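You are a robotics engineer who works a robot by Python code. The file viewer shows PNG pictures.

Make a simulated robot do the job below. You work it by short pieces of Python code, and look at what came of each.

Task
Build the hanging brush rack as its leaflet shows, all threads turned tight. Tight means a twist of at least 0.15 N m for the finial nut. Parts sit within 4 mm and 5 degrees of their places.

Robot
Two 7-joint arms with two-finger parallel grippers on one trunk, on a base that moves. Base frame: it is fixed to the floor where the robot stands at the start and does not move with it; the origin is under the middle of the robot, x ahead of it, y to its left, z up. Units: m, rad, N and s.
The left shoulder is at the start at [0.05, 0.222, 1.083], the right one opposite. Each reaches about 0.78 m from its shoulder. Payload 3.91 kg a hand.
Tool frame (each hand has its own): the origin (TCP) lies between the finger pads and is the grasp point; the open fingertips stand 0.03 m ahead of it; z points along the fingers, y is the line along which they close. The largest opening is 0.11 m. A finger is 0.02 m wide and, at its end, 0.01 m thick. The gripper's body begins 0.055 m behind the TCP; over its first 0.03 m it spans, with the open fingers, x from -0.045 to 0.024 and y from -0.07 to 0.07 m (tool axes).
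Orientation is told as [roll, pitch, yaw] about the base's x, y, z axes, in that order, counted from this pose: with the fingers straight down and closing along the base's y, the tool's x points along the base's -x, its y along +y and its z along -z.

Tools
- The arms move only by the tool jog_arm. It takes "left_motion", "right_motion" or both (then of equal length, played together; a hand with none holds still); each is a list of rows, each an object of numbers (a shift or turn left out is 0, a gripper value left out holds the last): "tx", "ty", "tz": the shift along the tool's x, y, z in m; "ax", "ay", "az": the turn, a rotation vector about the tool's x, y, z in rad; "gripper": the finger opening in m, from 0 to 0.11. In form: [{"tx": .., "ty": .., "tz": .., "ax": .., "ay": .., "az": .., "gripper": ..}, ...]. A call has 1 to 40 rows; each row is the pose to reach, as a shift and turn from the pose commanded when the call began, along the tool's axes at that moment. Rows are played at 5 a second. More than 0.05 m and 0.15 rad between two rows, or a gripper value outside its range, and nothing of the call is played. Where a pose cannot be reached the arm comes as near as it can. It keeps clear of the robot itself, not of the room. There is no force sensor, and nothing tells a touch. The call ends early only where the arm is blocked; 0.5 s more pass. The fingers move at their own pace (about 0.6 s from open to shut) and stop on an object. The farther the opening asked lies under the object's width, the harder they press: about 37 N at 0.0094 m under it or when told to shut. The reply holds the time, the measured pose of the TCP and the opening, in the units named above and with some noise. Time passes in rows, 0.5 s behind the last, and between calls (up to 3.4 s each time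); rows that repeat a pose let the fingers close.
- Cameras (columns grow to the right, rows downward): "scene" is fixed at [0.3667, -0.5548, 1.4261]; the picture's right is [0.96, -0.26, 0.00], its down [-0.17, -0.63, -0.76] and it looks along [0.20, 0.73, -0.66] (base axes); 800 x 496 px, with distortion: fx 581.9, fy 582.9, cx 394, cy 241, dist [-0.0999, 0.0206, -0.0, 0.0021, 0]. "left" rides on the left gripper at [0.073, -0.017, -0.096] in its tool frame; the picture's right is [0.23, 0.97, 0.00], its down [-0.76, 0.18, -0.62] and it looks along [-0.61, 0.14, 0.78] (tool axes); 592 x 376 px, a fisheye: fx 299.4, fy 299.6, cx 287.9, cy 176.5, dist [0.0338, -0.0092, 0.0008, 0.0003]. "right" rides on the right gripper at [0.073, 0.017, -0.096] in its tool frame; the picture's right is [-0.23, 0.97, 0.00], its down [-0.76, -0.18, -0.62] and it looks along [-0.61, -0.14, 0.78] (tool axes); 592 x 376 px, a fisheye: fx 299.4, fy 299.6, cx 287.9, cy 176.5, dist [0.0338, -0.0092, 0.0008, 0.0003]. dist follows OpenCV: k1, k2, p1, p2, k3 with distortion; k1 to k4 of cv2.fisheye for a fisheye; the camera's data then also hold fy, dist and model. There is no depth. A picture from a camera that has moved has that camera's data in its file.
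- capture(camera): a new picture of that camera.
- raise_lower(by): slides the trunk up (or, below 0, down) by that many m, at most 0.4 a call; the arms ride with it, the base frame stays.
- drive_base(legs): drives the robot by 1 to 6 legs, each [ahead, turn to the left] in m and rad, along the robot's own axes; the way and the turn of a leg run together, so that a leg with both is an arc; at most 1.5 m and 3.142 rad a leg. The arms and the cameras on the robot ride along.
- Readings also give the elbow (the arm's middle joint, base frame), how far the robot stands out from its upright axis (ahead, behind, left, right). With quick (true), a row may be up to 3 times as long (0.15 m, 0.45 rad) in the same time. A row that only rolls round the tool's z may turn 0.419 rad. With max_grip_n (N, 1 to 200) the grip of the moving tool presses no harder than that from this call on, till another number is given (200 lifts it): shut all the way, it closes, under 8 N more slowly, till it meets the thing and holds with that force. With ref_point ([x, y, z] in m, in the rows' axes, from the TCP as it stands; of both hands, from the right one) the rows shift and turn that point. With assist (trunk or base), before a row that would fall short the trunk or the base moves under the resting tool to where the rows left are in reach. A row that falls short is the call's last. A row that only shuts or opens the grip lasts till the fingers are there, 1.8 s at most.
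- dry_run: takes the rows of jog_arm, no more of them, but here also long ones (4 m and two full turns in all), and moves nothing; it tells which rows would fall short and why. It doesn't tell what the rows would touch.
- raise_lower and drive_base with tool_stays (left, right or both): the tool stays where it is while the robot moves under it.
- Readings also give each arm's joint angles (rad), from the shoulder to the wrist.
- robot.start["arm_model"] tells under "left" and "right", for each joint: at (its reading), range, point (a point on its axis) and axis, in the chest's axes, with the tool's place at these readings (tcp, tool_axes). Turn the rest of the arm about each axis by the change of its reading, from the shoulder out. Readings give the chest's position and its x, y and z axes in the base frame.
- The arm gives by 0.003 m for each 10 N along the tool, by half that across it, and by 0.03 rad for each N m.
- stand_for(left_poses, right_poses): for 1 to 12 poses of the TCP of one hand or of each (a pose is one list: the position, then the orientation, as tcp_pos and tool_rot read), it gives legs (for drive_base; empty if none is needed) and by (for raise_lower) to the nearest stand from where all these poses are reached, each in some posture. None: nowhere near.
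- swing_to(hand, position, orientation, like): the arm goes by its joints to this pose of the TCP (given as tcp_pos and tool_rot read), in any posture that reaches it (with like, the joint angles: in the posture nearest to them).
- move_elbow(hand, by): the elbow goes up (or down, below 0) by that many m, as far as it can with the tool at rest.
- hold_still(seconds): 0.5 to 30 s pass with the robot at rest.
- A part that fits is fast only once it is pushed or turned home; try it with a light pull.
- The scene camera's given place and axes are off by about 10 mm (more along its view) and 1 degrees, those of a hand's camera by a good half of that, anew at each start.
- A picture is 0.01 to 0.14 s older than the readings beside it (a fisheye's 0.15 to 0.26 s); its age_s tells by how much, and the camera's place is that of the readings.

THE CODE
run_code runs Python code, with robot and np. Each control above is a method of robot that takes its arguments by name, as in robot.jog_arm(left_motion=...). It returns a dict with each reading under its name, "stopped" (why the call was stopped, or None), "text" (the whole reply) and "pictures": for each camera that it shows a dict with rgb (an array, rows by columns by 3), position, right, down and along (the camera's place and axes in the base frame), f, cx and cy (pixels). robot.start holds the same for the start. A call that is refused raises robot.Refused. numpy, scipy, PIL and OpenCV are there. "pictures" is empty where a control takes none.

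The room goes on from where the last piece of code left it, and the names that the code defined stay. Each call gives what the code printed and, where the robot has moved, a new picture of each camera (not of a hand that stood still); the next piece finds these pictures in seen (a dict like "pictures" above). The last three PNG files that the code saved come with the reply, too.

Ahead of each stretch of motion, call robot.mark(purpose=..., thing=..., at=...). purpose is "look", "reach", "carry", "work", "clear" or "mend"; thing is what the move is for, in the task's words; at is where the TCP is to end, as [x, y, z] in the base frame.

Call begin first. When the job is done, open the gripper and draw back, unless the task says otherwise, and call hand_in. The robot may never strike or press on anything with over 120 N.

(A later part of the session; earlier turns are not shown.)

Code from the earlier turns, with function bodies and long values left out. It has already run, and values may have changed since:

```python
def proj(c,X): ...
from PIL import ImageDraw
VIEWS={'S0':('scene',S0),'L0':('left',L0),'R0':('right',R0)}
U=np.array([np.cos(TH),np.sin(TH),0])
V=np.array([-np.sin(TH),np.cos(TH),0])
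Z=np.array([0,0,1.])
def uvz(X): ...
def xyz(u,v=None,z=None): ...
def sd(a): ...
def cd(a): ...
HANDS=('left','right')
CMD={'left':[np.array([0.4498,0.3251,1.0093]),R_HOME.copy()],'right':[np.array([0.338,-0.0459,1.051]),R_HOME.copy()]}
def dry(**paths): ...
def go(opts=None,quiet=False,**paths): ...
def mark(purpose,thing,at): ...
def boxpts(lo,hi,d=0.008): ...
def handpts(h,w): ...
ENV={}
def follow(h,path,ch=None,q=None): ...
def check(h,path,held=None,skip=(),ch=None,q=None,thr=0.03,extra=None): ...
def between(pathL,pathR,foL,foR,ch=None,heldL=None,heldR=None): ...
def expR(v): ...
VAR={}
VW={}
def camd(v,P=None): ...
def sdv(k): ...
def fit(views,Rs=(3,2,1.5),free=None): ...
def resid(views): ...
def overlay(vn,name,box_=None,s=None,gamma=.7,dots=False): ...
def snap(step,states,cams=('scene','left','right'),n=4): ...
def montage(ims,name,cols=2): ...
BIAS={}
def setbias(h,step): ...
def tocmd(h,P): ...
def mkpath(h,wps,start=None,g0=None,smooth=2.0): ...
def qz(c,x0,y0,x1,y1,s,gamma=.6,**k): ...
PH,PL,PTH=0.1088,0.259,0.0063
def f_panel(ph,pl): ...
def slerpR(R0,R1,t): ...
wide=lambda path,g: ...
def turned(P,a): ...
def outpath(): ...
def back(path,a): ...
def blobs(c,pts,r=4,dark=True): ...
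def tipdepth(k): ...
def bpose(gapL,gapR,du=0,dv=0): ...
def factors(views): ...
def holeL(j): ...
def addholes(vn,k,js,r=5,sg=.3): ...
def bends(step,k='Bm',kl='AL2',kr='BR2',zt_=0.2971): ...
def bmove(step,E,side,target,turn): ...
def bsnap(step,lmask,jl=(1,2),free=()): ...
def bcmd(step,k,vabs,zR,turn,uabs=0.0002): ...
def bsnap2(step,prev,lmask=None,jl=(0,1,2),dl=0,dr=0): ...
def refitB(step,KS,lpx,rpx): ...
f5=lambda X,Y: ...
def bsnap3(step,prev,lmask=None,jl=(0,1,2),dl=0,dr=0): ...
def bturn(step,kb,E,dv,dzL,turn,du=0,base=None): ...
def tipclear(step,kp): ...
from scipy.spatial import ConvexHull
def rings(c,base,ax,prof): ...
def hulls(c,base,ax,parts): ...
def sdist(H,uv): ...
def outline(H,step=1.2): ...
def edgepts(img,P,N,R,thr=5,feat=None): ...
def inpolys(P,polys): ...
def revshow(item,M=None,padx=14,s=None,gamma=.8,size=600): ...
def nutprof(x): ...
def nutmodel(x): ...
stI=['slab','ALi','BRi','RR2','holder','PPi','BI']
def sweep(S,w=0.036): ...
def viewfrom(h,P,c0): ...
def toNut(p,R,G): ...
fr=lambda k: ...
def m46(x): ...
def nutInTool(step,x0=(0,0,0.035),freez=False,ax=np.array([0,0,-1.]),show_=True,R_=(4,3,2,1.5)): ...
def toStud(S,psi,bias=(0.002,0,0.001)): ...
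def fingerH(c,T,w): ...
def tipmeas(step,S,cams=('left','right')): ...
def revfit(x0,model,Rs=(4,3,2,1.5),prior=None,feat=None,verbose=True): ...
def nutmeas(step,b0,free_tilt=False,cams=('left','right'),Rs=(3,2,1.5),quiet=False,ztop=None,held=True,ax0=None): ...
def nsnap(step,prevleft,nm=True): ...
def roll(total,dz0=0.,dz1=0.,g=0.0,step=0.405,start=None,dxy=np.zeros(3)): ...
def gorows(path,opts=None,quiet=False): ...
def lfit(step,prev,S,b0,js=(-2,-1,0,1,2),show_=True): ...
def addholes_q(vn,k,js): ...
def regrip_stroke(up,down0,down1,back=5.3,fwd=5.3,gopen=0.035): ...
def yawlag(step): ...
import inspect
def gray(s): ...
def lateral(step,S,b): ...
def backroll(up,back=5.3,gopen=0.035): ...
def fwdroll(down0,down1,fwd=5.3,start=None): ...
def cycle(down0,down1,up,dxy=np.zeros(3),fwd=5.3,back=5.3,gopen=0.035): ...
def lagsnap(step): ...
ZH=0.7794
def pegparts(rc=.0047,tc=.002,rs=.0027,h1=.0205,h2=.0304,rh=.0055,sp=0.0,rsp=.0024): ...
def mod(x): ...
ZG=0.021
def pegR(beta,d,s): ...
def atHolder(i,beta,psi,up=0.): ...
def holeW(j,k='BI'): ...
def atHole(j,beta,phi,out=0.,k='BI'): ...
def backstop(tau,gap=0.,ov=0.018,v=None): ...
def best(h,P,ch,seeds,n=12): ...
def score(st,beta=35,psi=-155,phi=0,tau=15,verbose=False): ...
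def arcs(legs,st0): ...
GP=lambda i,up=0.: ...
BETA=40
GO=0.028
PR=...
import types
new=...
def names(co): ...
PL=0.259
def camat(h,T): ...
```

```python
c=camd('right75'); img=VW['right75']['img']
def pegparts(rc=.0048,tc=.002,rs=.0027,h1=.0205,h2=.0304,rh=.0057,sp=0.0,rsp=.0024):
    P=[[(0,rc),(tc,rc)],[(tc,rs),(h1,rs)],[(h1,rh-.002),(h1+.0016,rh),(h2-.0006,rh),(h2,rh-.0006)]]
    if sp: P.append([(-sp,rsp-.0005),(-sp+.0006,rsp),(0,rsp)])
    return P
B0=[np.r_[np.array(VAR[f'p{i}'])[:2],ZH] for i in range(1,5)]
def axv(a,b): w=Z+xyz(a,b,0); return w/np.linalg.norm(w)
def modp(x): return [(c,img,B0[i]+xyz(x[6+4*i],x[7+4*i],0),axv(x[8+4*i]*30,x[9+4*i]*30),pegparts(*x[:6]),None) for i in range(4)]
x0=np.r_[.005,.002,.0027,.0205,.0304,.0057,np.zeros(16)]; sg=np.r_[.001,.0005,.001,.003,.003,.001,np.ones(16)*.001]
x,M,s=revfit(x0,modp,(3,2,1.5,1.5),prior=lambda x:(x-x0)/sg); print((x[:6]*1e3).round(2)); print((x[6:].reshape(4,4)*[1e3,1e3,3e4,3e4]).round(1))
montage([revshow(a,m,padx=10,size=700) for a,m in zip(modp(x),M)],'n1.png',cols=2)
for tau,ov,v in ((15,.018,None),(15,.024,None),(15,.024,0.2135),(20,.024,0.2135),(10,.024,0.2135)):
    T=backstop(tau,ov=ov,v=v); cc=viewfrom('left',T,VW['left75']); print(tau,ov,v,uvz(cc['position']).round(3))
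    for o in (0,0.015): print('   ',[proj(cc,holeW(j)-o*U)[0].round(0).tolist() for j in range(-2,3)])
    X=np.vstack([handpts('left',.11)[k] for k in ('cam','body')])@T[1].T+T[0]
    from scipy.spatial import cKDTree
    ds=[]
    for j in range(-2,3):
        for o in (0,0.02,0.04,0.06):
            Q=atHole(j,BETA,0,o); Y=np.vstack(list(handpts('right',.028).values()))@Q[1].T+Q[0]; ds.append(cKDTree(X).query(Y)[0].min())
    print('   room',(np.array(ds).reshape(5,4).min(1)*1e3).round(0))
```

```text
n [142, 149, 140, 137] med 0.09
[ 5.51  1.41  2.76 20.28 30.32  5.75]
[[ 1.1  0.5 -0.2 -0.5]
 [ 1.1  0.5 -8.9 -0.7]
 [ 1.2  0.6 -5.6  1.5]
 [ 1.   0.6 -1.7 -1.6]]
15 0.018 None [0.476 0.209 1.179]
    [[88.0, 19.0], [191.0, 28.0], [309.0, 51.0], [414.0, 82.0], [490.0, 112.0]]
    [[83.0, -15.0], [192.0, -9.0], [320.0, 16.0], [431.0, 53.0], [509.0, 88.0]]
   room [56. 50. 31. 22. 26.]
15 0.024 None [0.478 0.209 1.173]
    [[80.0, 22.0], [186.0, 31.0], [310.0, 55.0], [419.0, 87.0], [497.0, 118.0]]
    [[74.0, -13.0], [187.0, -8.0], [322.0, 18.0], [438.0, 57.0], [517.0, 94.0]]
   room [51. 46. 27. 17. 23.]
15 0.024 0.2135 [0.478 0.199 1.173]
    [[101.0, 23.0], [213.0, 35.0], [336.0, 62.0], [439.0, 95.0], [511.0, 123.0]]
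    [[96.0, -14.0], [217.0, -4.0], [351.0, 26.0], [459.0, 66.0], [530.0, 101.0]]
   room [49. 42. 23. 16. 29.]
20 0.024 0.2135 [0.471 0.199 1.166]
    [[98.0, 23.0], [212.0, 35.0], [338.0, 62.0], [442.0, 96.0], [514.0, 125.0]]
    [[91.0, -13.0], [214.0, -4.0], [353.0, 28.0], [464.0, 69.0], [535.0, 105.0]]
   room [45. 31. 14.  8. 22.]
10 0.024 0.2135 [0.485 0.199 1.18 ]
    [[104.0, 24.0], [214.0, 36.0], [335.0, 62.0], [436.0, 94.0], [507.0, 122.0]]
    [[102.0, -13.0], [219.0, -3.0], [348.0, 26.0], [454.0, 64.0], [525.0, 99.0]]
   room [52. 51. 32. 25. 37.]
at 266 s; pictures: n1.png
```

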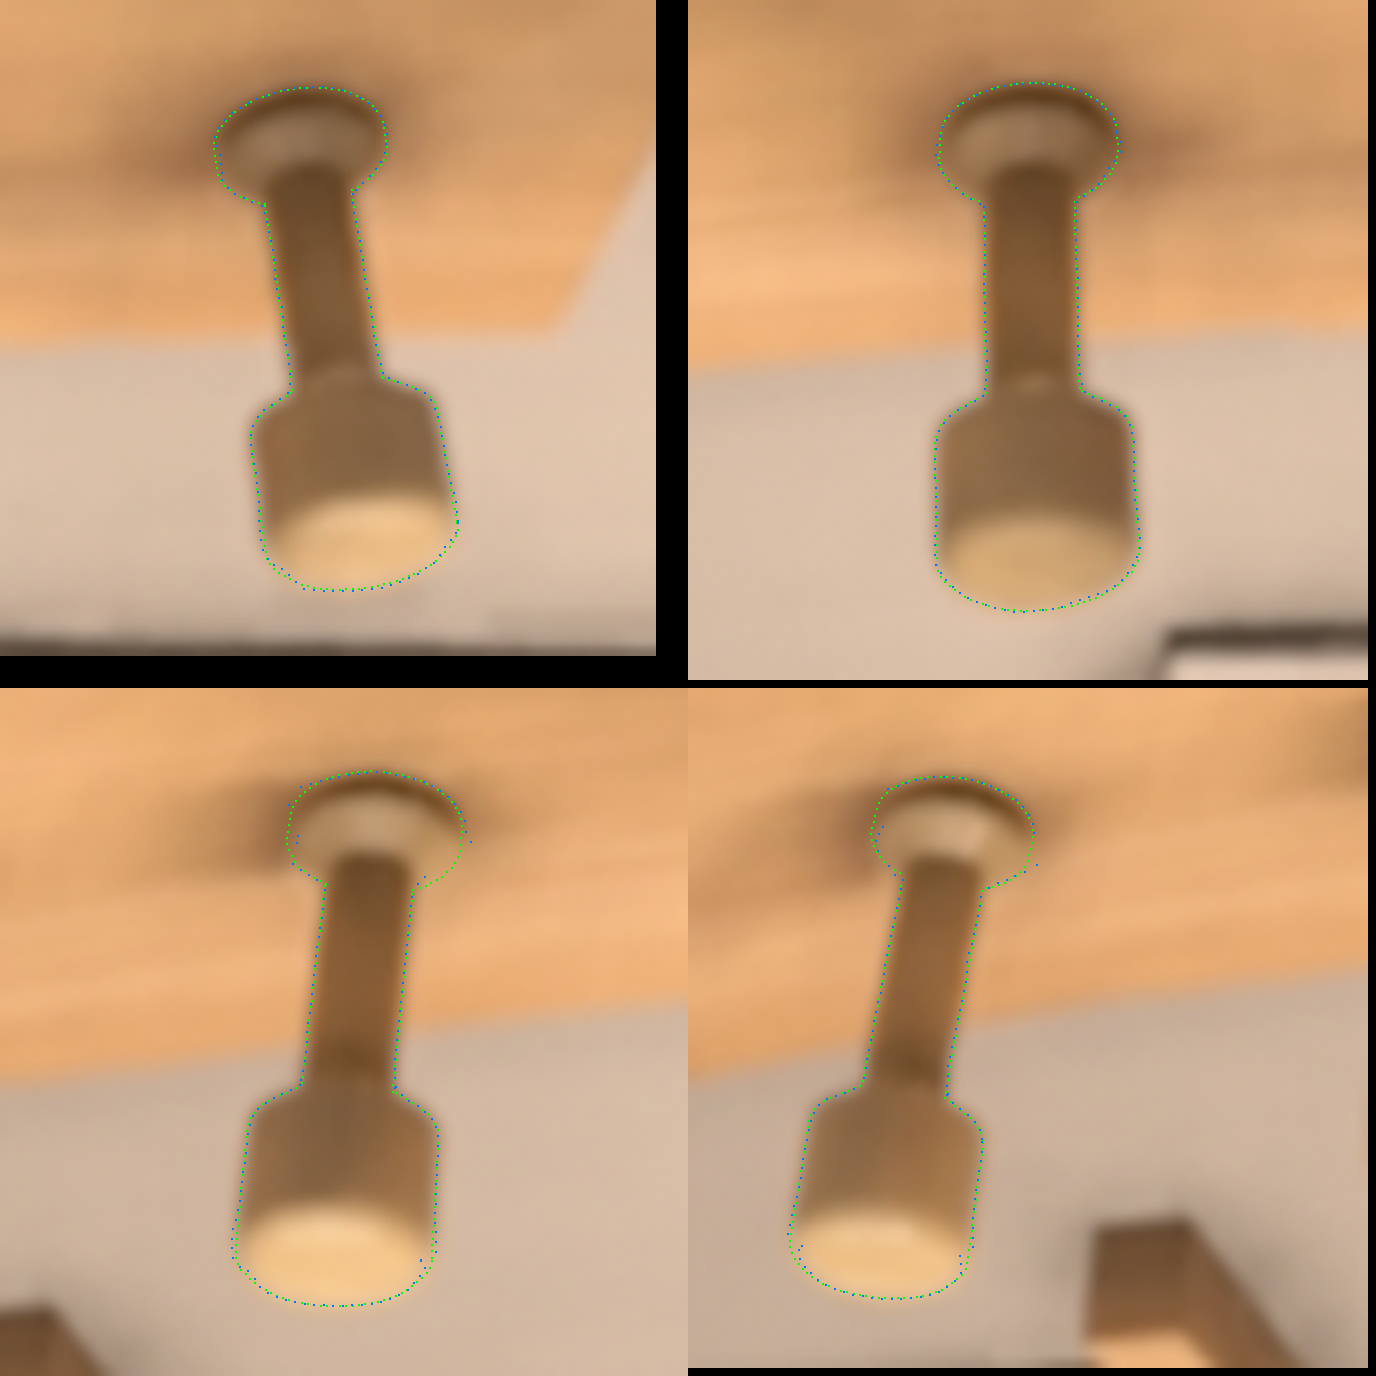

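```python
PEG=dict(rc=.0054,tc=.0014,rs=.00275,h1=.0203,h2=.0303,rh=.00575); HC=0.0253
for i in range(1,6): VAR[f'p{i}']=np.array(VAR[f'p{i}'])+xyz(0.0011,0.00055,0)
TAU=13; BK=lambda gap:backstop(TAU,gap,0.020,0.2185)
a=tocmd('left',BK(0.004)); b_=tocmd('left',BK(0.001))
pathL=mkpath('left',[dict(p=a[0]+0.01*Z,R=a[1],v=.012),dict(p=a[0],v=.006),dict(p=b_[0],v=.002)],smooth=1.5)
G=tocmd('right',GP(1)); pathR=mkpath('right',[dict(p=G[0],R=G[1],v=.012)])
foL=check('left',wide(pathL,0.11)); foR=check('right',wide(pathR,GO)); d=dry(left=pathL,right=pathR)
if 'every row' in d['text']:
    r=go(left=pathL+[pathL[-1]],right=pathR)
    vs=snap(76,stI)
    VW['left76']['only']=['BI','slab','ALi','BRi']; VW['right76']['only']=['holder','slab']
    for h in HANDS:
        c_=VIEWS['R76'][1]['cmd'][h]; VAR[f't_{h}_76']=(c_[0]+BIAS[h][0],c_[1]@BIAS[h][1])
        fit([f'{h}76'],(5,4,3,2,1.5),free=lambda k:k==f't_{h}_76'); resid([f'{h}76']); setbias(h,76)
    overlay('left76','n1.png',(0,0,592,230),3)
    def pegInTool(step,x0=None,sp=0.0,show='n2.png',tilt=True,Rs=(4,3,2,1.5),sgs=(.002,.002,.002,.03,.03)):
        """collar centre and axis (collar -> head) in the right tool's frame, from the right camera alone"""
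        c=camd(f'right{step}',VAR['m_right']); w=VW[f'right{step}']['c']['rd']['right_width']; img=VW[f'right{step}']['img']
        FH=[ConvexHull(proj(c,boxpts((-.0105,min(s*w/2,s*(w/2+.012)),-.05),(.0105,max(s*w/2,s*(w/2+.012)),.0305),.01))) for s in(1,-1)]
        dn=np.array([sd(BETA),0,cd(BETA)]); b0=np.array([0,0,ZG])+HC*dn if x0 is None else x0; e1=np.array([cd(BETA),0,-sd(BETA)]); e2=np.array([0,1.,0])
        def ax(x): a=-dn+30*x[3]*e1+30*x[4]*e2; return a/np.linalg.norm(a)
        mod=lambda x:[(c,img,b0+x[:3],ax(x),pegparts(**PEG,sp=sp),lambda P:sdist(FH,P)>2.5)]
        sg=np.array(sgs)*[1,1,1,1/30,1/30]
        x,M,s=revfit(np.zeros(5),mod,Rs,prior=lambda x:x/sg); b=b0+x[:3]; a=ax(x)
        print('collar in tool',(b*1e3).round(2),'head centre',((b+HC*a)*1e3).round(2),'tilt mrad',(x[3:]*3e4).round(0))
        if show: revshow(mod(x)[0],M[0],padx=25,size=900).save(show)
        return b,a
    T=VAR['t_right_76']; x0=T[1].T@(np.r_[VAR['p1'][:2],ZH]-T[0]); print('expected',x0*1e3); pegInTool(76,x0)
    T=VAR['t_left_76']; e=VAR['BI'][0]+0.01246*U+0.015*Z
    print('left finger gaps',[round(float(((T[1].T@(e+(v_-e@V)*V-T[0]))[0]-0.01)*1e3),2) for v_ in (0.1585,0.2785)])
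```

```text
left 8 rows; near: {'finger-beamI': (1.6, 7), 'finger-panelI': (17.7, 7)}
   ik err max 0.0000 q end [ 1.64  0.06 -1.27  0.76  1.35 -1.61  0.21] elbow [0.247 0.262 1.22 ]
right 5 rows; near: {'finger-pegs': (-11.3, 3), 'finger-holder': (9.2, 4), 'finger-table': (27.2, 4)}
   ik err max 0.0000 q end [ 1.25  0.97 -2.07  2.03  0.16 -0.94  1.72] elbow [ 0.444 -0.398  1.126]
dry 8 rows: every row is in reach
t 267.9 stopped None base [0.0693, -0.0725, 0.834] chest [0.0682, -0.0731, 1.1923]
left uvz [0.5635 0.22   1.1068] meas-cmd mm [-1.7 -0.8  1.8] mrad [ 0.  -3.9 -4.2] | fk-cmd [-1.2 -1.6  0.5] [ 0.7 -3.7 -3. ] w 0.1098
   q [1.62, 0.058, -1.215, 0.78, 1.299, -1.637, 0.215] elbow [0.247 0.262 1.218]
right uvz [ 0.5224 -0.102   0.8187] meas-cmd mm [ 0.4 -1.9  1.7] mrad [10.8 -6.7  1.5] | fk-cmd [-0.1 -2.8 -1.5] [ 9.3 -7.4 -1.8] w 0.0287
   q [1.304, 0.955, -2.149, 2.028, 0.119, -0.925, 1.784] elbow [ 0.448 -0.393  1.134]
   chest lean (x up, y up) mrad 0.0 0.0
('left76', 'ALi') 179 med 0.28; ('left76', 'BI') 1006 med 0.44; 
left true-cmd mm [-0.4 -1.1 -0.2] tool-axes mrad [-2.6 -3.4  1.9]
('right76', 'slab') 352 med 0.15; ('right76', 'holder') 477 med 0.16; 
right true-cmd mm [ 0.1 -1.1 -0.1] tool-axes mrad [ -1.3 -12.1   5.3]
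expected [12.8059 -0.894  38.304 ]
n [158] med 0.12
collar in tool [13.02 -0.87 37.33] head centre [-3.33 -0.82 18.01] tilt mrad [-4.  2.]
left finger gaps [1.51, 1.47]
at 268 s; pictures: scene, right, left, n1.png, n2.png
```

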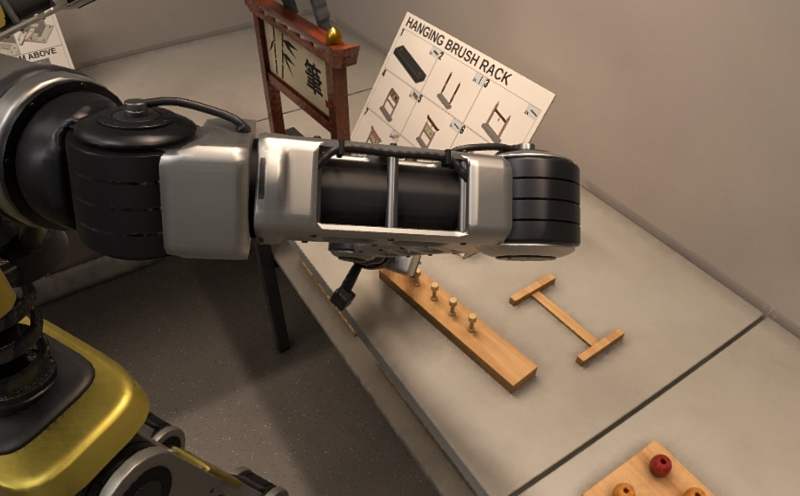

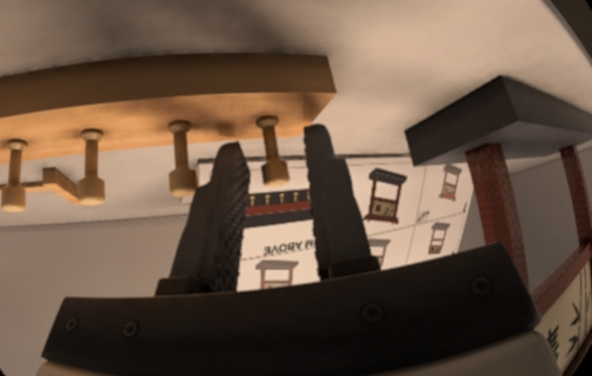

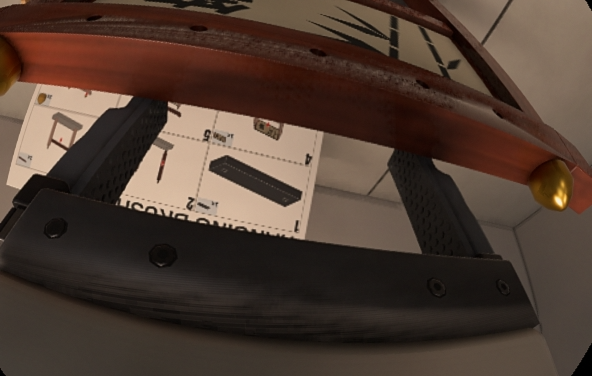

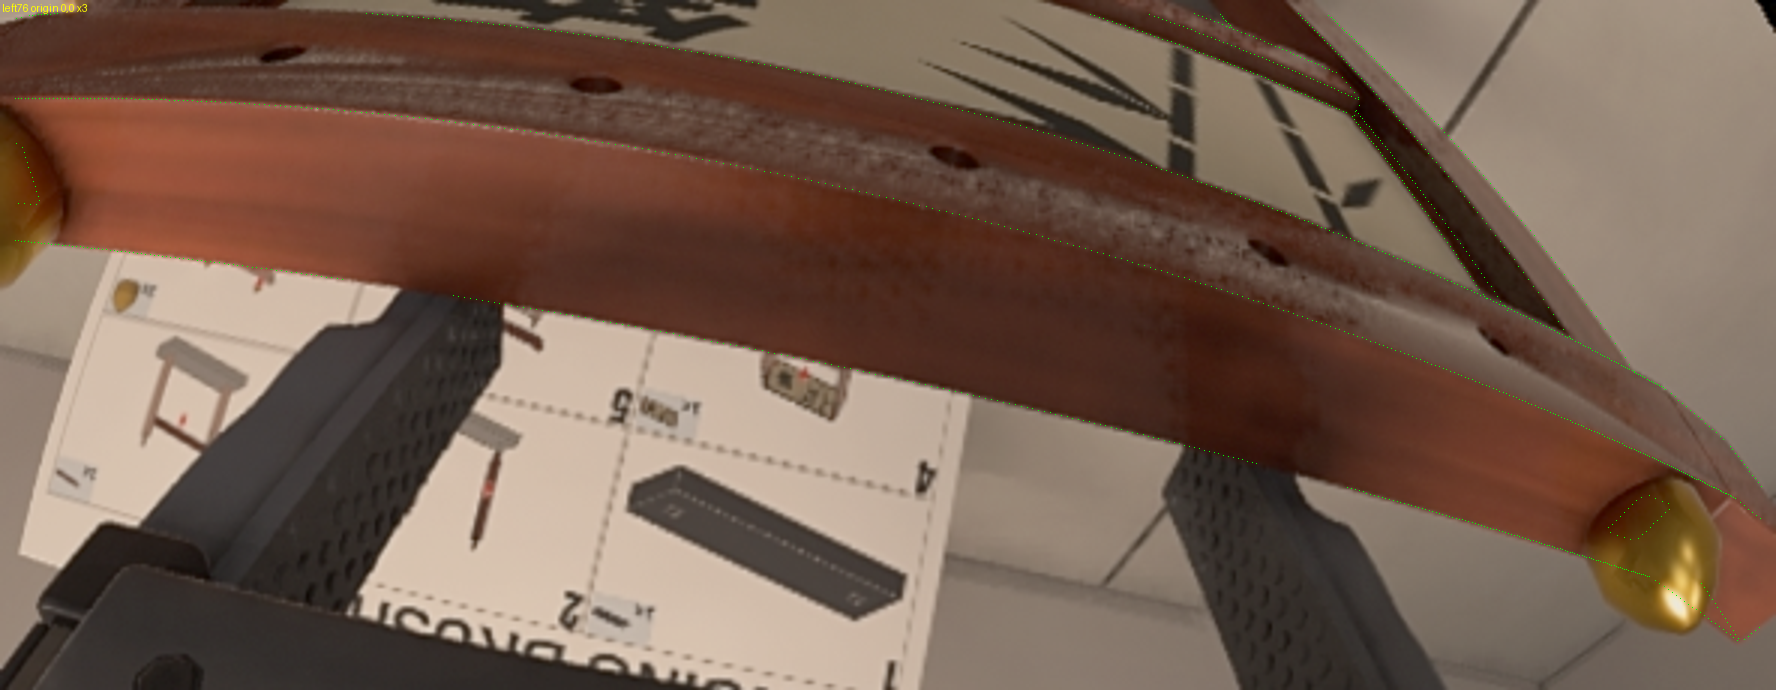

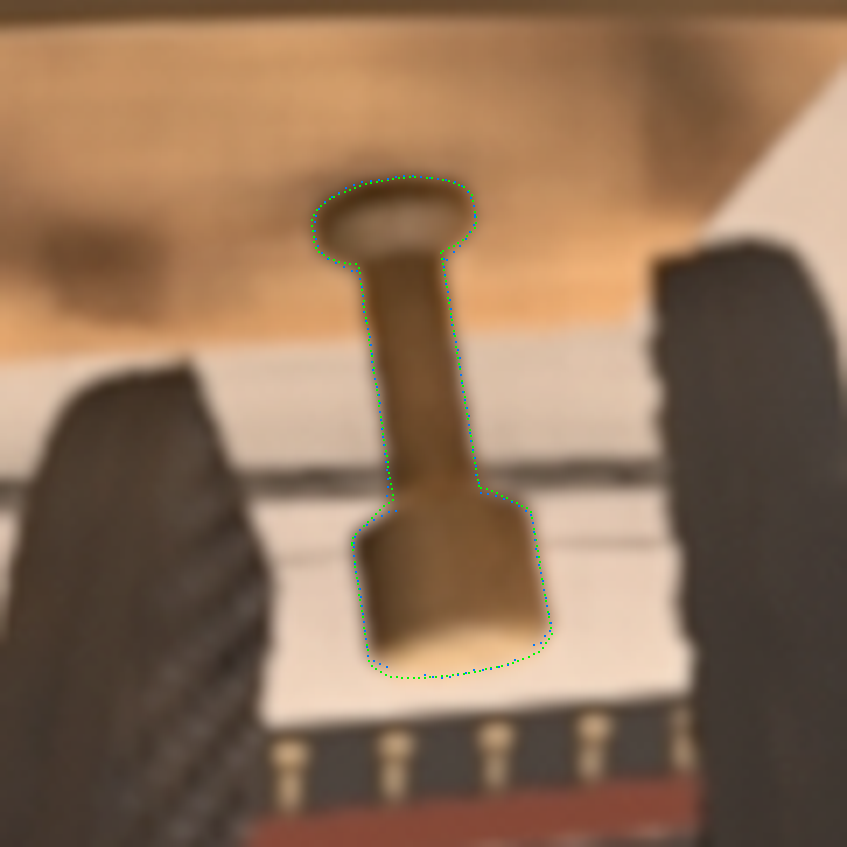

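```python
p,R=CMD['right']; tgt=p+R@np.array([-0.003,-0.0008,-0.0022])
go(dict(max_grip_n=30),right=[(tgt,R,GO),(tgt,R,0.0),(tgt,R,0.0)])
snap(77,stI); b,a=pegInTool(77,np.array([0.015,0,0.040]))
PEGPTS=np.array([np.array([0,0,ZG])+t*np.array([sd(BETA),0,cd(BETA)])+o for t in np.linspace(-.005,.04,10) for o in (np.zeros(3),[0,.006,0],[0,-.006,0])])
def toHole(j,out=0.04,bias=(0,0,0)):
    p,R=CMD['right']; H=atHole(j,BETA,0,out); H=(H[0]-xyz(*bias),H[1]); hv=uvz(H[0])
    w=[dict(p=p+0.028*Z,v=.012),dict(p=p+0.07*Z-0.02*U+0.01*V,R=slerpR(R,H[1],.1),v=.035),
       dict(p=xyz(0.45,hv[1]-0.14,1.02),R=slerpR(R,H[1],.72),v=.043),dict(p=H[0]-0.012*U-0.03*V-0.012*Z,R=slerpR(R,H[1],.97),v=.04),dict(p=H[0],R=H[1],v=.018)]
    return mkpath('right',w,smooth=2.0)
pathR=toHole(2); pl_,Rl_=CMD['left']; pathL=[(pl_-0.0012*U*min(1,(i+1)/3),Rl_,0.11) for i in range(3)]
foR=check('right',wide(pathR,0.012),held=PEGPTS); foL=follow('left',pathL); between(pathL,pathR,foL,foR); print(np.array([f[0] for f in foR])[::2].round(2))
print(np.array([uvz(x_[0]-CMD['right'][0]) for x_ in pathR[:6]])*1e3)
d=dry(left=pathL,right=pathR)
```

```text
t 269.2 stopped None base [0.0693, -0.0725, 0.834] chest [0.0682, -0.0731, 1.1923]
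right uvz [ 0.5243 -0.1023  0.8198] meas-cmd mm [ 1.1 -2.  -0.8] mrad [ 4.6 -2.2 -0. ] | fk-cmd [-0.9 -1.9 -1.6] [4.4 0.4 0.2] w 0.0106
   q [1.319, 0.958, -2.149, 2.035, 0.147, -0.923, 1.765] elbow [ 0.446 -0.394  1.135]
   chest lean (x up, y up) mrad 0.0 0.0
n [89] med 0.12
collar in tool [15.71  0.17 39.49] head centre [ 0.75  0.35 19.09] tilt mrad [65.  7.]
right 20 rows; near: {'finger-holder': (15.9, 0), 'finger-pegs': (-11.1, 0), 'held-table': (7.3, 0), 'held-holder': (-7.3, 0), 'held-pegs': (-9.4, 2), 'finger-postR': (27.1, 9), 'held-postR': (15.9, 10), 'held-rail': (25.3, 10), 'held-panelI': (25.9, 10), 'held-beamI': (25.1, 19)}
   ik err max 0.0000 q end [ 1.64 -0.22 -2.04  1.39  0.06 -1.36  0.48] elbow [ 0.401 -0.063  1.204]
between arms min 0.044 at row 17
[[ 1.32  0.96 -2.13  2.04  0.17 -0.93  1.74]
 [ 1.34  1.   -2.09  2.11  0.22 -0.97  1.67]
 [ 1.38  0.95 -2.06  2.25  0.19 -1.21  1.56]
 [ 1.4   0.72 -2.03  2.24  0.17 -1.47  1.44]
 [ 1.43  0.49 -2.01  2.17  0.16 -1.64  1.29]
 [ 1.49  0.28 -2.02  2.06  0.15 -1.72  1.13]
 [ 1.56  0.1  -2.03  1.92  0.14 -1.71  0.95]
 [ 1.62 -0.05 -2.06  1.75  0.13 -1.63  0.76]
 [ 1.66 -0.18 -2.08  1.55  0.1  -1.48  0.59]
 [ 1.66 -0.22 -2.06  1.41  0.08 -1.37  0.5 ]]
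[[  0.       0.       3.0514]
 [  0.       0.      11.9149]
 [ -1.5307   0.7653  25.722 ]
 [ -9.3428   4.985   47.238 ]
 [-19.9484  19.381   70.6392]
 [-27.3344  44.5213  87.8537]]
dry 20 rows: every row is in reach
at 269 s; pictures: scene, right, n2.png
```

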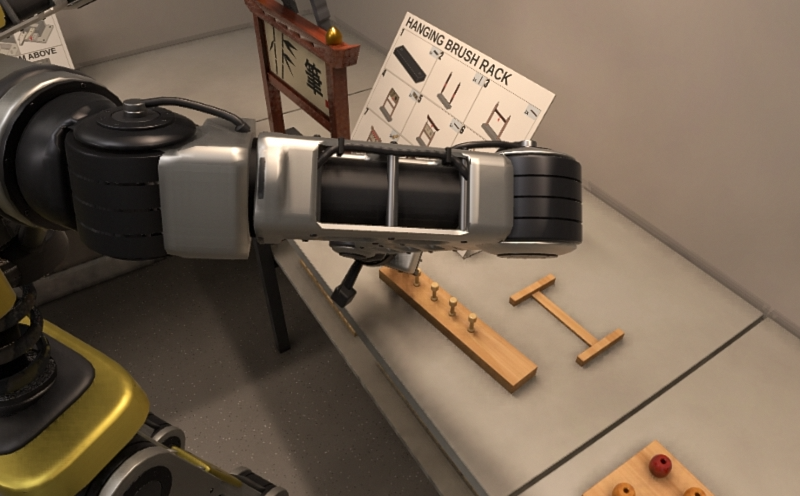

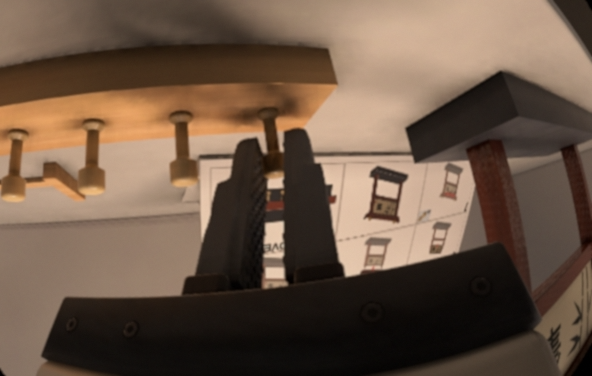

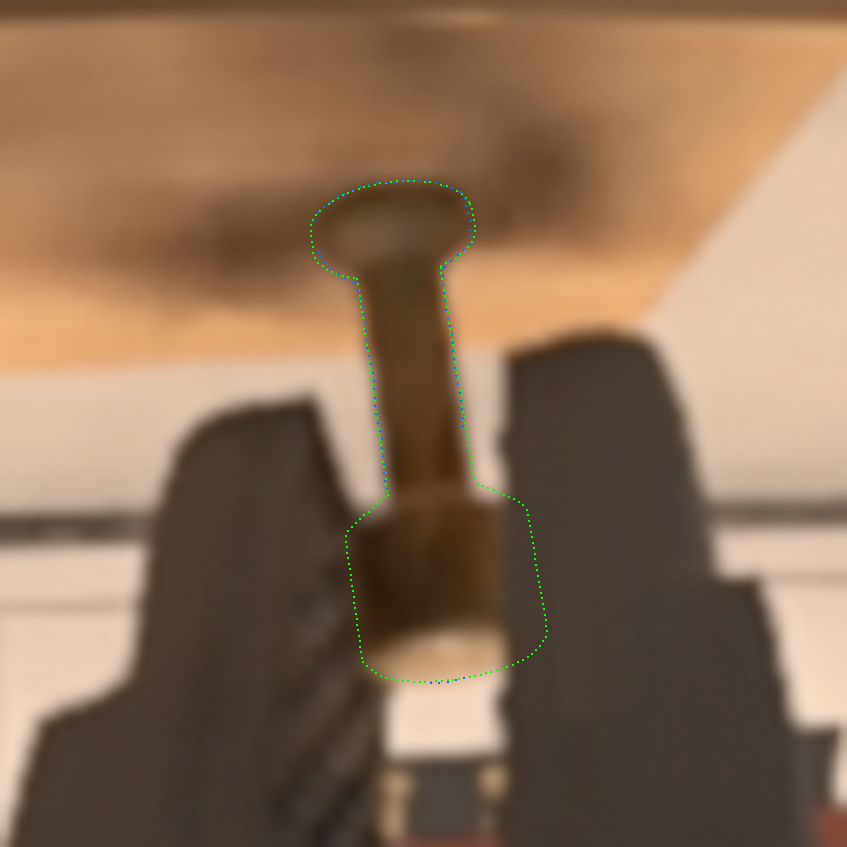

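```python
def camfit(h,step,only,Rs=(5,4,3,2,1.5),masks=None,quiet=False):
    c_=VIEWS[f'R{step}'][1]['cmd'][h]; vn=f'{h}{step}'; VAR[f't_{h}_{step}']=(c_[0]+BIAS[h][0],c_[1]@BIAS[h][1]); VW[vn]['only']=only
    if masks is not None: VW[vn]['masks']=masks
    fit([vn],Rs,free=lambda k:k==f't_{h}_{step}'); resid([vn]); setbias(h,step); return VAR[f't_{h}_{step}']
T=camfit('right',77,['holder','slab']); PIT=(T[1].T@(np.r_[VAR['p1'][:2],ZH]-T[0]),T[1].T@Z); print('by holder',PIT[0]*1e3,PIT[1])
def toHole(j,out=0.04,bias=(0,0,0)):
    p,R=CMD['right']; H=atHole(j,BETA,0,out); H=(H[0]-xyz(*bias),H[1]); hv=uvz(H[0]); pv=uvz(p)
    w=[dict(p=p+0.028*Z,v=.010),dict(p=p+0.07*Z-0.025*U+0.01*V,R=slerpR(R,H[1],.1),v=.035),
       dict(p=xyz(0.435,pv[1]+0.5*(hv[1]-pv[1]),0.995),R=slerpR(R,H[1],.62),v=.043),dict(p=H[0]-0.012*U-0.03*V-0.012*Z,R=slerpR(R,H[1],.97),v=.04),dict(p=H[0],R=H[1],v=.018)]
    return mkpath('right',w,smooth=2.0)
pathR=toHole(2,0.04,(0,-0.001,0.001))
foR=check('right',wide(pathR,0.012),held=PEGPTS); between(pathL,pathR,foL,foR)
d=dry(left=pathL,right=pathR)
if 'every row' in d['text']:
    mark('carry','first peg',atHole(2,BETA,0,0)[0])
    r=go(left=pathL,right=pathR+[pathR[-1]])
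    snap(78,stI)
    camfit('left',78,['BI','ALi','BRi']); camfit('right',78,['BI','ALi','BRi','RR2'])
    overlay('right78','n1.png',(0,0,592,376),3); overlay('left78','n2.png',(0,0,592,230),3)
```

```text
('right77', 'slab') 354 med 0.13; ('right77', 'holder') 488 med 0.13; 
right true-cmd mm [ 0.5 -1.2 -0.1] tool-axes mrad [ 1.5 -4.9  3.9]
by holder [15.7163  0.376  40.3285] [-0.6416 -0.0016 -0.767 ]
right 21 rows; near: {'finger-holder': (15.2, 0), 'finger-pegs': (-11.1, 0), 'held-table': (6.6, 0), 'held-holder': (-6.6, 0), 'held-pegs': (-9.3, 3), 'held-beamI': (25.1, 20)}
   ik err max 0.0000 q end [ 1.63 -0.22 -2.03  1.39  0.05 -1.36  0.47] elbow [ 0.401 -0.063  1.201]
between arms min 0.045 at row 20
dry 21 rows: every row is in reach
t 274.0 stopped None base [0.0693, -0.0725, 0.834] chest [0.0687, -0.0732, 1.2]
left uvz [0.563  0.2206 1.1058] meas-cmd mm [-1.  -0.2  0.8] mrad [ 1.  -2.9 -5. ] | fk-cmd [-1.1 -2.  -0.1] [-0.3 -1.2 -2.7] w 0.1098
   q [1.602, 0.07, -1.218, 0.806, 1.295, -1.63, 0.227] elbow [0.246 0.266 1.217]
right uvz [0.4493 0.2982 1.0799] meas-cmd mm [-0.3 -2.7  2.7] mrad [ 3.6 -1.2  4.1] | fk-cmd [-0.4 -3.5  1.7] [ 4.3 -1.3  4.7] w 0.0105
   q [1.646, -0.227, -2.073, 1.398, 0.061, -1.363, 0.51] elbow [ 0.401 -0.064  1.213]
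   chest lean (x up, y up) mrad -0.1 0.0
('left78', 'ALi') 178 med 0.31; ('left78', 'BI') 1025 med 0.39; 
left true-cmd mm [ 0.7 -1.1 -0.7] tool-axes mrad [-2.9  1.6  2.3]
('right78', 'ALi') 499 med 0.37; ('right78', 'RR2') 78 med 0.24; ('right78', 'BI') 210 med 0.19; 
right true-cmd mm [ 0.1 -2.8  1.3] tool-axes mrad [ 1.4 -6.3  1.9]
at 274 s; pictures: scene, right, n1.png, n2.png
```

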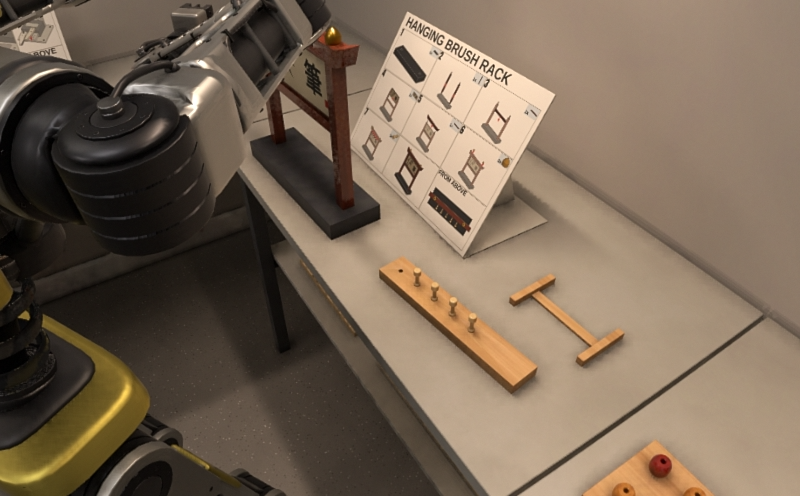

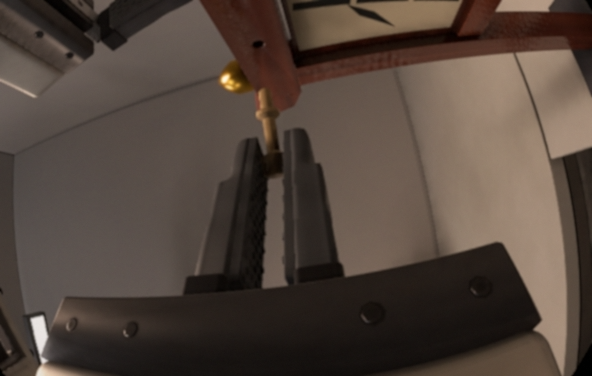

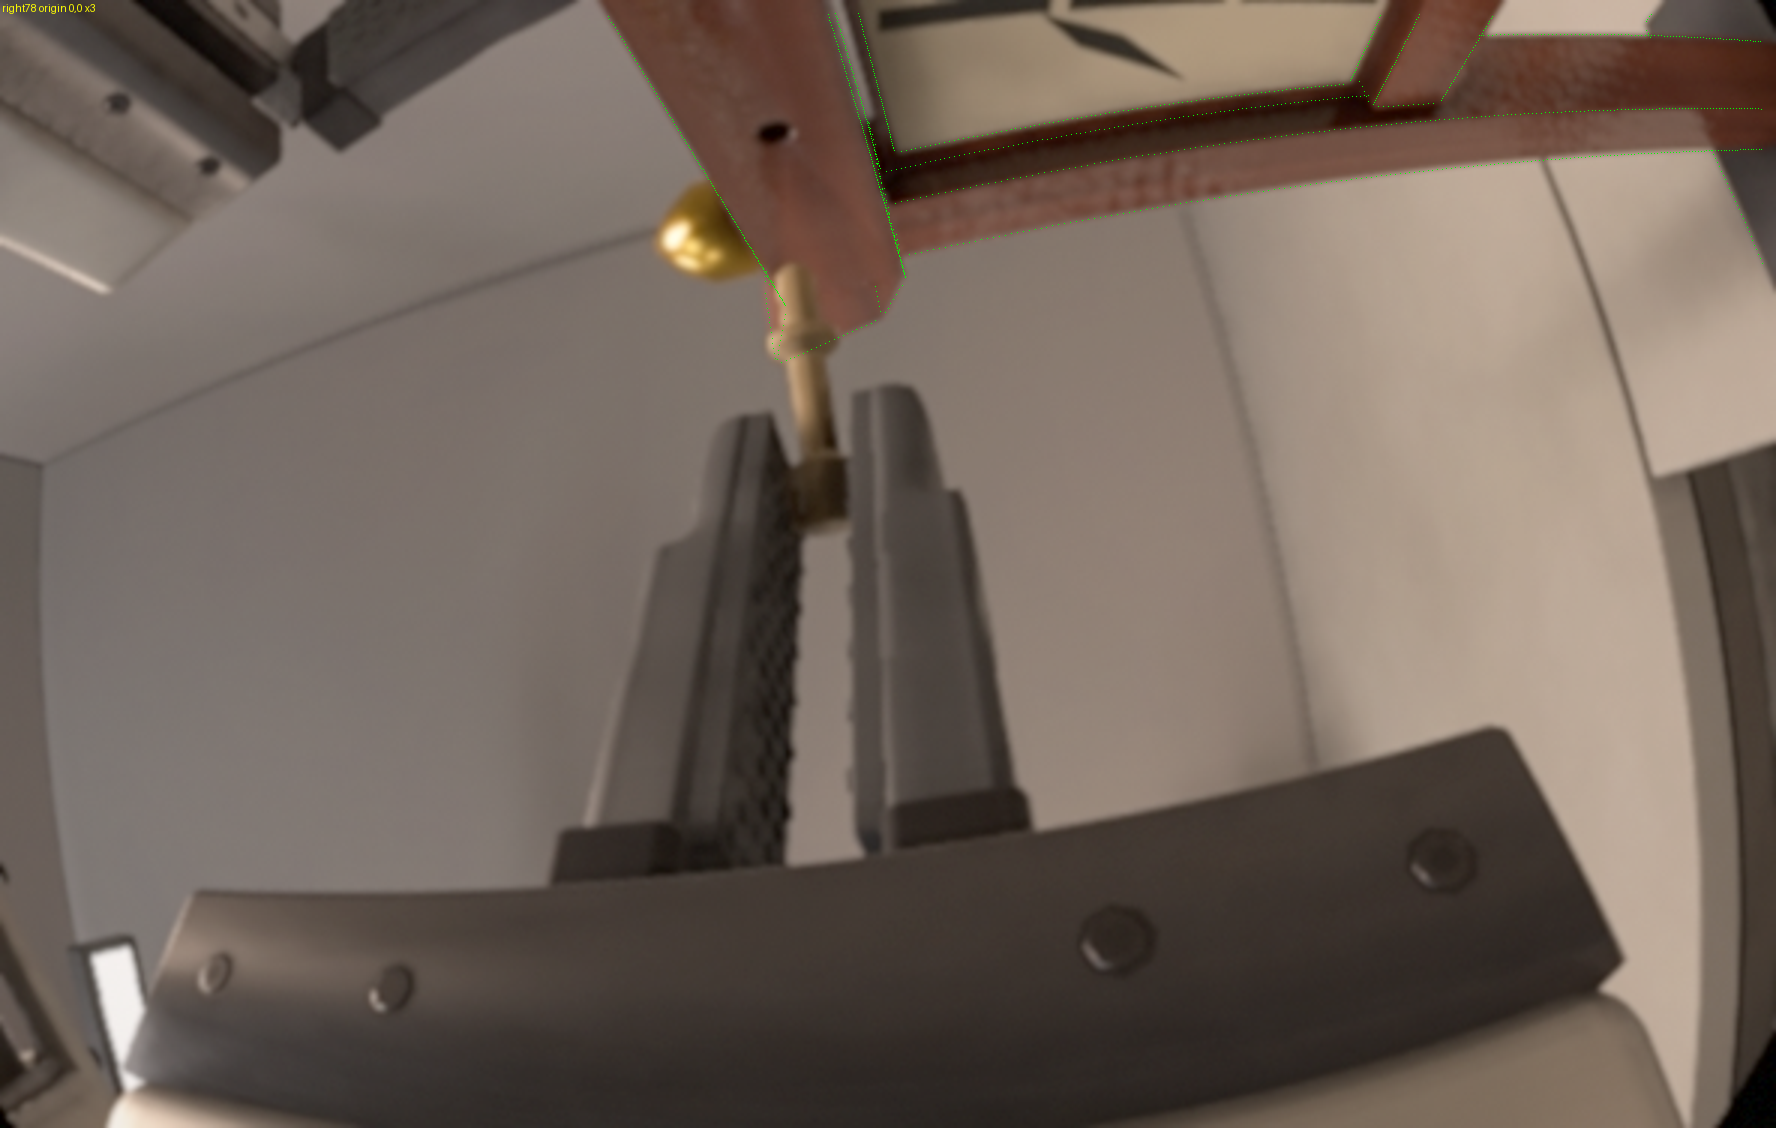

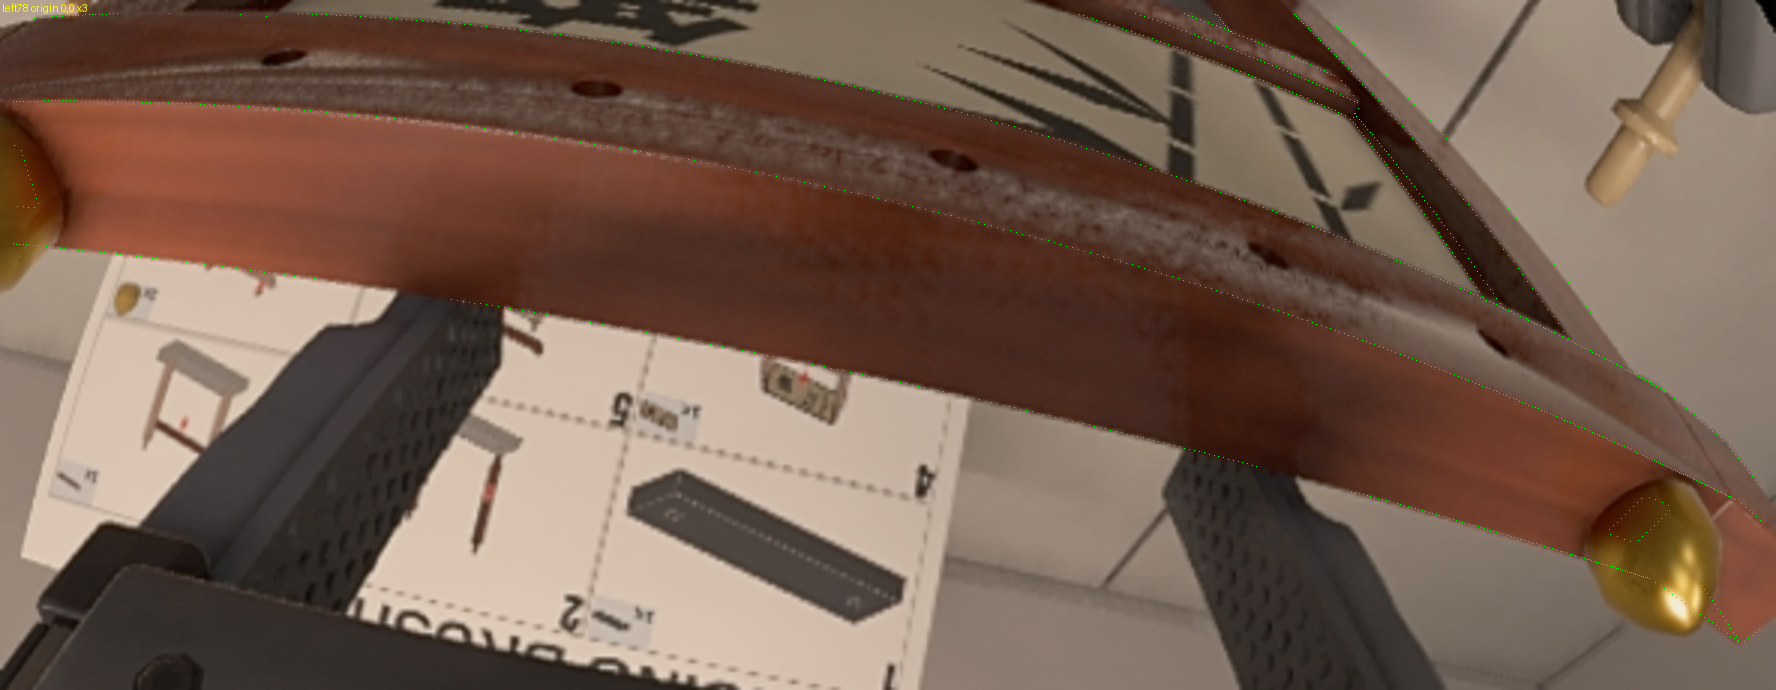

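```python
def pegparts(rc=.0054,tc=.0014,rs=.00275,h1=.0203,h2=.0303,rh=.00575,sp=0.0,rsp=.00275,ch=.0007):
    P=[[(0,rc),(tc,rc),(tc+.0016,rs)],[(tc,rs),(h1,rs)],[(h1,rh-.002),(h1+.0016,rh),(h2-.0006,rh),(h2,rh-.0006)]]
    if sp: P.append([(-sp,rsp-ch),(-sp+ch,rsp),(0,rsp)])
    return P
def fingers(c,T,w):
    out=[]
    for s in (1,-1):
        for lo,hi,t in ((-.05,.008,.017),(.008,.0305,.011)):
            X=boxpts((-.0105,min(s*w/2,s*(w/2+t)),lo),(.0105,max(s*w/2,s*(w/2+t)),hi),.01)@T[1].T+T[0]
            X=X[(X-c['position'])@np.array(c['along'])>0.01]
            if len(X)>3: out.append(ConvexHull(proj(c,X)))
    return out
def inimg(P,m=3): return (P[:,0]>m)&(P[:,0]<591-m)&(P[:,1]>m)&(P[:,1]<375-m)
def holefit(step,j,cams=('left','right'),r=None,k='BI',Rs=(3,2,1.5)):
    """the hole's mouth as a disc on the front face, in each picture alone: offsets along v and z"""
    H=holeW(j,k); ax=VAR[k][1][:,0]; res={}
    for cn in cams:
        c=camd(f'{cn}{step}'); img=VW[f'{cn}{step}']['img']
        mod=lambda x:[(c,img,H+x[0]*np.array(c['right'])+x[1]*np.array(c['down']),ax,[[(0,x[2]),(.00005,x[2])]],None)]
        x,M,s=revfit([0,0,.003],mod,Rs,prior=lambda x:np.array([(x[2]-(r or .003))/(.00005 if r else .001)]),verbose=False)
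        res[cn]=(proj(c,mod(x)[0][2])[0],x,revshow(mod(x)[0],M[0],padx=8,size=450)); print(cn,'hole',j,'px off',(res[cn][0]-proj(c,H)[0]).round(2),'r %.2f'%(x[2]*1e3),len(M[0]))
    return res
def pegfit(step,PIT,shape=False,cams=('left','right'),Rs=(4,3,2,1.5),hide=None,size=700,sgp=.003):
    T=VAR[f't_right_{step}']; w=VW[f'right{step}']['c']['rd']['right_width']; b0=T[0]+T[1]@PIT[0]; a0=T[1]@PIT[1]; its=[]
    for cn in cams:
        c=camd(f'{cn}{step}'); FH=fingers(c,T,w); its.append((c,VW[f'{cn}{step}']['img'],(lambda P,FH=FH:(sdist(FH,P)>2.5)&inimg(P))))
    def ax(x): a=a0+30*(x[3]*V+x[4]*Z); return a/np.linalg.norm(a)
    shp=lambda x:pegparts(sp=x[5],rsp=x[6],ch=x[7]) if shape else (pegparts(**SPG) if hide is None else pegparts(**{**SPG,'sp':hide}))
    mod=lambda x:[(c,img,b0+x[:3],ax(x),shp(x),keep) for c,img,keep in its]
    x0=np.r_[np.zeros(5),[.012,.00275,.0007] if shape else []]; sg=np.r_[[sgp]*3,.001,.001,[.003,.0005,.0005] if shape else []]
    x,M,s=revfit(x0,mod,Rs,prior=lambda x:(x-x0)/sg); b=b0+x[:3]; a=ax(x)
    print('collar',uvz(b).round(4),'vs tool guess',(uvz(x[:3])*1e3).round(2),'axis',(uvz(-a)*1e3).round(0),(x[5:]*1e3).round(2))
    return b,a,[revshow(it,m,padx=14,size=size) for it,m in zip(mod(x),M)]
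hf=holefit(78,2)
b,a,ims=pegfit(78,PIT,shape=True); montage(ims+[hf['left'][2],hf['right'][2]],'n1.png')
def lgap(step):
    T=VAR[f't_left_{step}']; e=VAR['BI'][0]+0.01246*VAR['BI'][1][:,0]+0.015*Z; yb=VAR['BI'][1][:,1]
    print('left finger gaps',[round(float(((T[1].T@(e+t*yb-T[0]))[0]-0.01)*1e3),2) for t in (-0.065,0.055)])
lgap(76); lgap(78)
```

```text
left hole 2 px off [-0.73  0.34] r 2.69 21
right hole 2 px off [-0.67 -0.41] r 2.78 23
n [103, 117] med 0.26
collar [0.4897 0.3109 1.0785] vs tool guess [-0.93 -1.37  0.34] axis [1000.   10.    3.] [12.62  2.87  1.16]
left finger gaps [1.73, 1.22]
left finger gaps [1.44, 0.99]
at 274 s; pictures: n1.png
```

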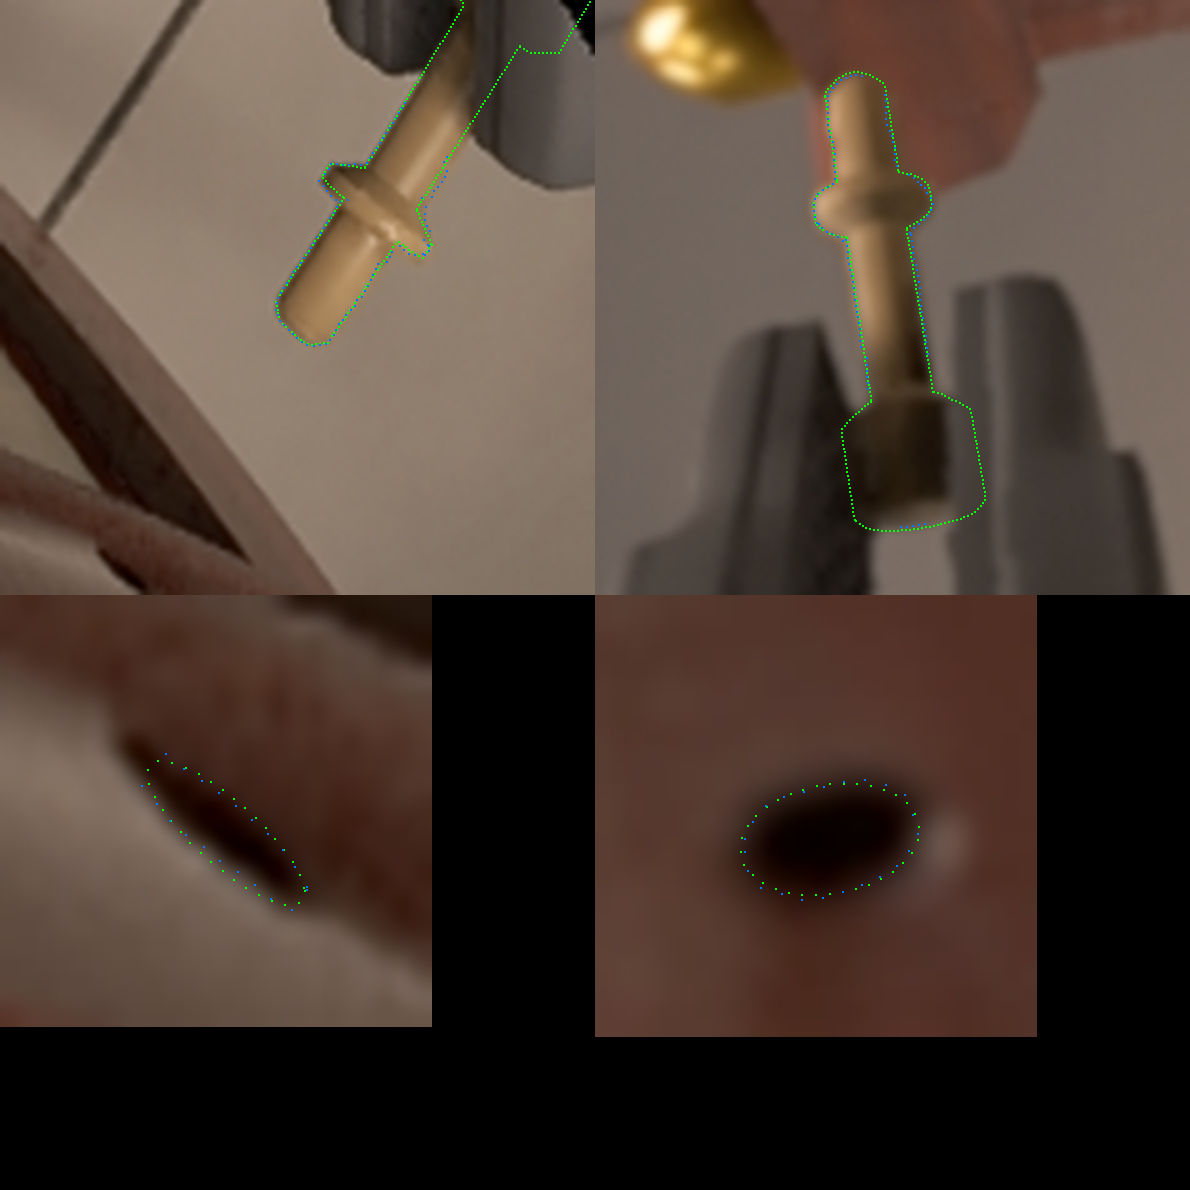

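```python
SPG=dict(sp=.0126,rsp=.00287,ch=.00115)
def holeshow(step,js,cn,r=(.003,.0038),k='BI',size=420):
    c=camd(f'{cn}{step}'); ims=[]
    for j in js:
        H=holeW(j,k); u=proj(c,H)[0]; x0,y0=int(u[0]-14),max(0,int(u[1]-14)); im=qz(c,x0,y0,x0+28,y0+28,size//28,.6); d=ImageDraw.Draw(im); t=np.linspace(0,2*np.pi,40)
        for rr in r[1:]:
            for p in (proj(c,H+rr*(np.outer(np.cos(t),V)+np.outer(np.sin(t),Z)))-[x0,y0]+.5)*(size//28): d.rectangle([p[0]-.5,p[1]-.5,p[0]+.5,p[1]+.5],fill=(0,255,0))
        ims.append(im)
    return ims
montage(holeshow(78,range(-2,3),'left')+holeshow(78,[2],'right'),'n2.png',cols=3)
tip=b-a*SPG['sp']; H=holeW(2); print('tip - hole',(uvz(tip-H)*1e3).round(2))
p,R=CMD['right']; nb=VAR['BI'][1][:,0]; dR=expR(np.cross(-a,nb)); tgt_tip=H-0.003*nb
T=VAR['t_right_78']; newp=p+(tgt_tip-(T[0]+dR@(tip-T[0]))); pathR=mkpath('right',[dict(p=newp,R=dR@R,v=.012)])
d=dry(right=pathR)
if 'every row' in d['text']:
    PIT=(T[1].T@(b-T[0]),T[1].T@a)
    r=go(right=pathR+[pathR[-1]]); snap(79,stI)
    camfit('left',79,['BI','ALi','BRi']); camfit('right',79,['BI','ALi','BRi','RR2'])
    b,a,ims=pegfit(79,PIT); tip=b-a*SPG['sp']; print('tip - hole',(uvz(tip-H)*1e3).round(2)); montage(ims+holeshow(79,[2],'left',size=560)+holeshow(79,[2],'right',size=560),'n1.png')
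```

```text
tip - hole [-28.7   -2.39   0.32]
dry 5 rows: every row is in reach
t 275.3 stopped None base [0.0693, -0.0725, 0.834] chest [0.0679, -0.073, 1.199]
right uvz [0.4736 0.3001 1.0784] meas-cmd mm [-1.5 -3.9  2. ] mrad [ 7.1 -7.2 -0.4] | fk-cmd [-2.1 -2.7  1. ] [ 4.  -6.9  0.5] w 0.0105
   q [1.597, -0.199, -2.039, 1.325, 0.005, -1.309, 0.466] elbow [ 0.407 -0.067  1.2  ]
   chest lean (x up, y up) mrad 0.0 0.1
('left79', 'ALi') 180 med 0.30; ('left79', 'BI') 1009 med 0.34; 
left true-cmd mm [ 0.6 -0.9 -0.4] tool-axes mrad [-3.3  0.1  3.2]
('right79', 'ALi') 457 med 0.30; ('right79', 'RR2') 169 med 0.34; ('right79', 'BI') 373 med 0.41; 
right true-cmd mm [-1.2 -2.6  1. ] tool-axes mrad [ 8.9 -1.8 -1.4]
n [95, 115] med 0.35
collar [0.5143 0.3134 1.078 ] vs tool guess [ 0.15 -0.07 -0.04] axis [1000.    3.   19.] []
tip - hole [-4.07  0.02  0.07]
at 275 s; pictures: scene, right, n2.png, n1.png
```

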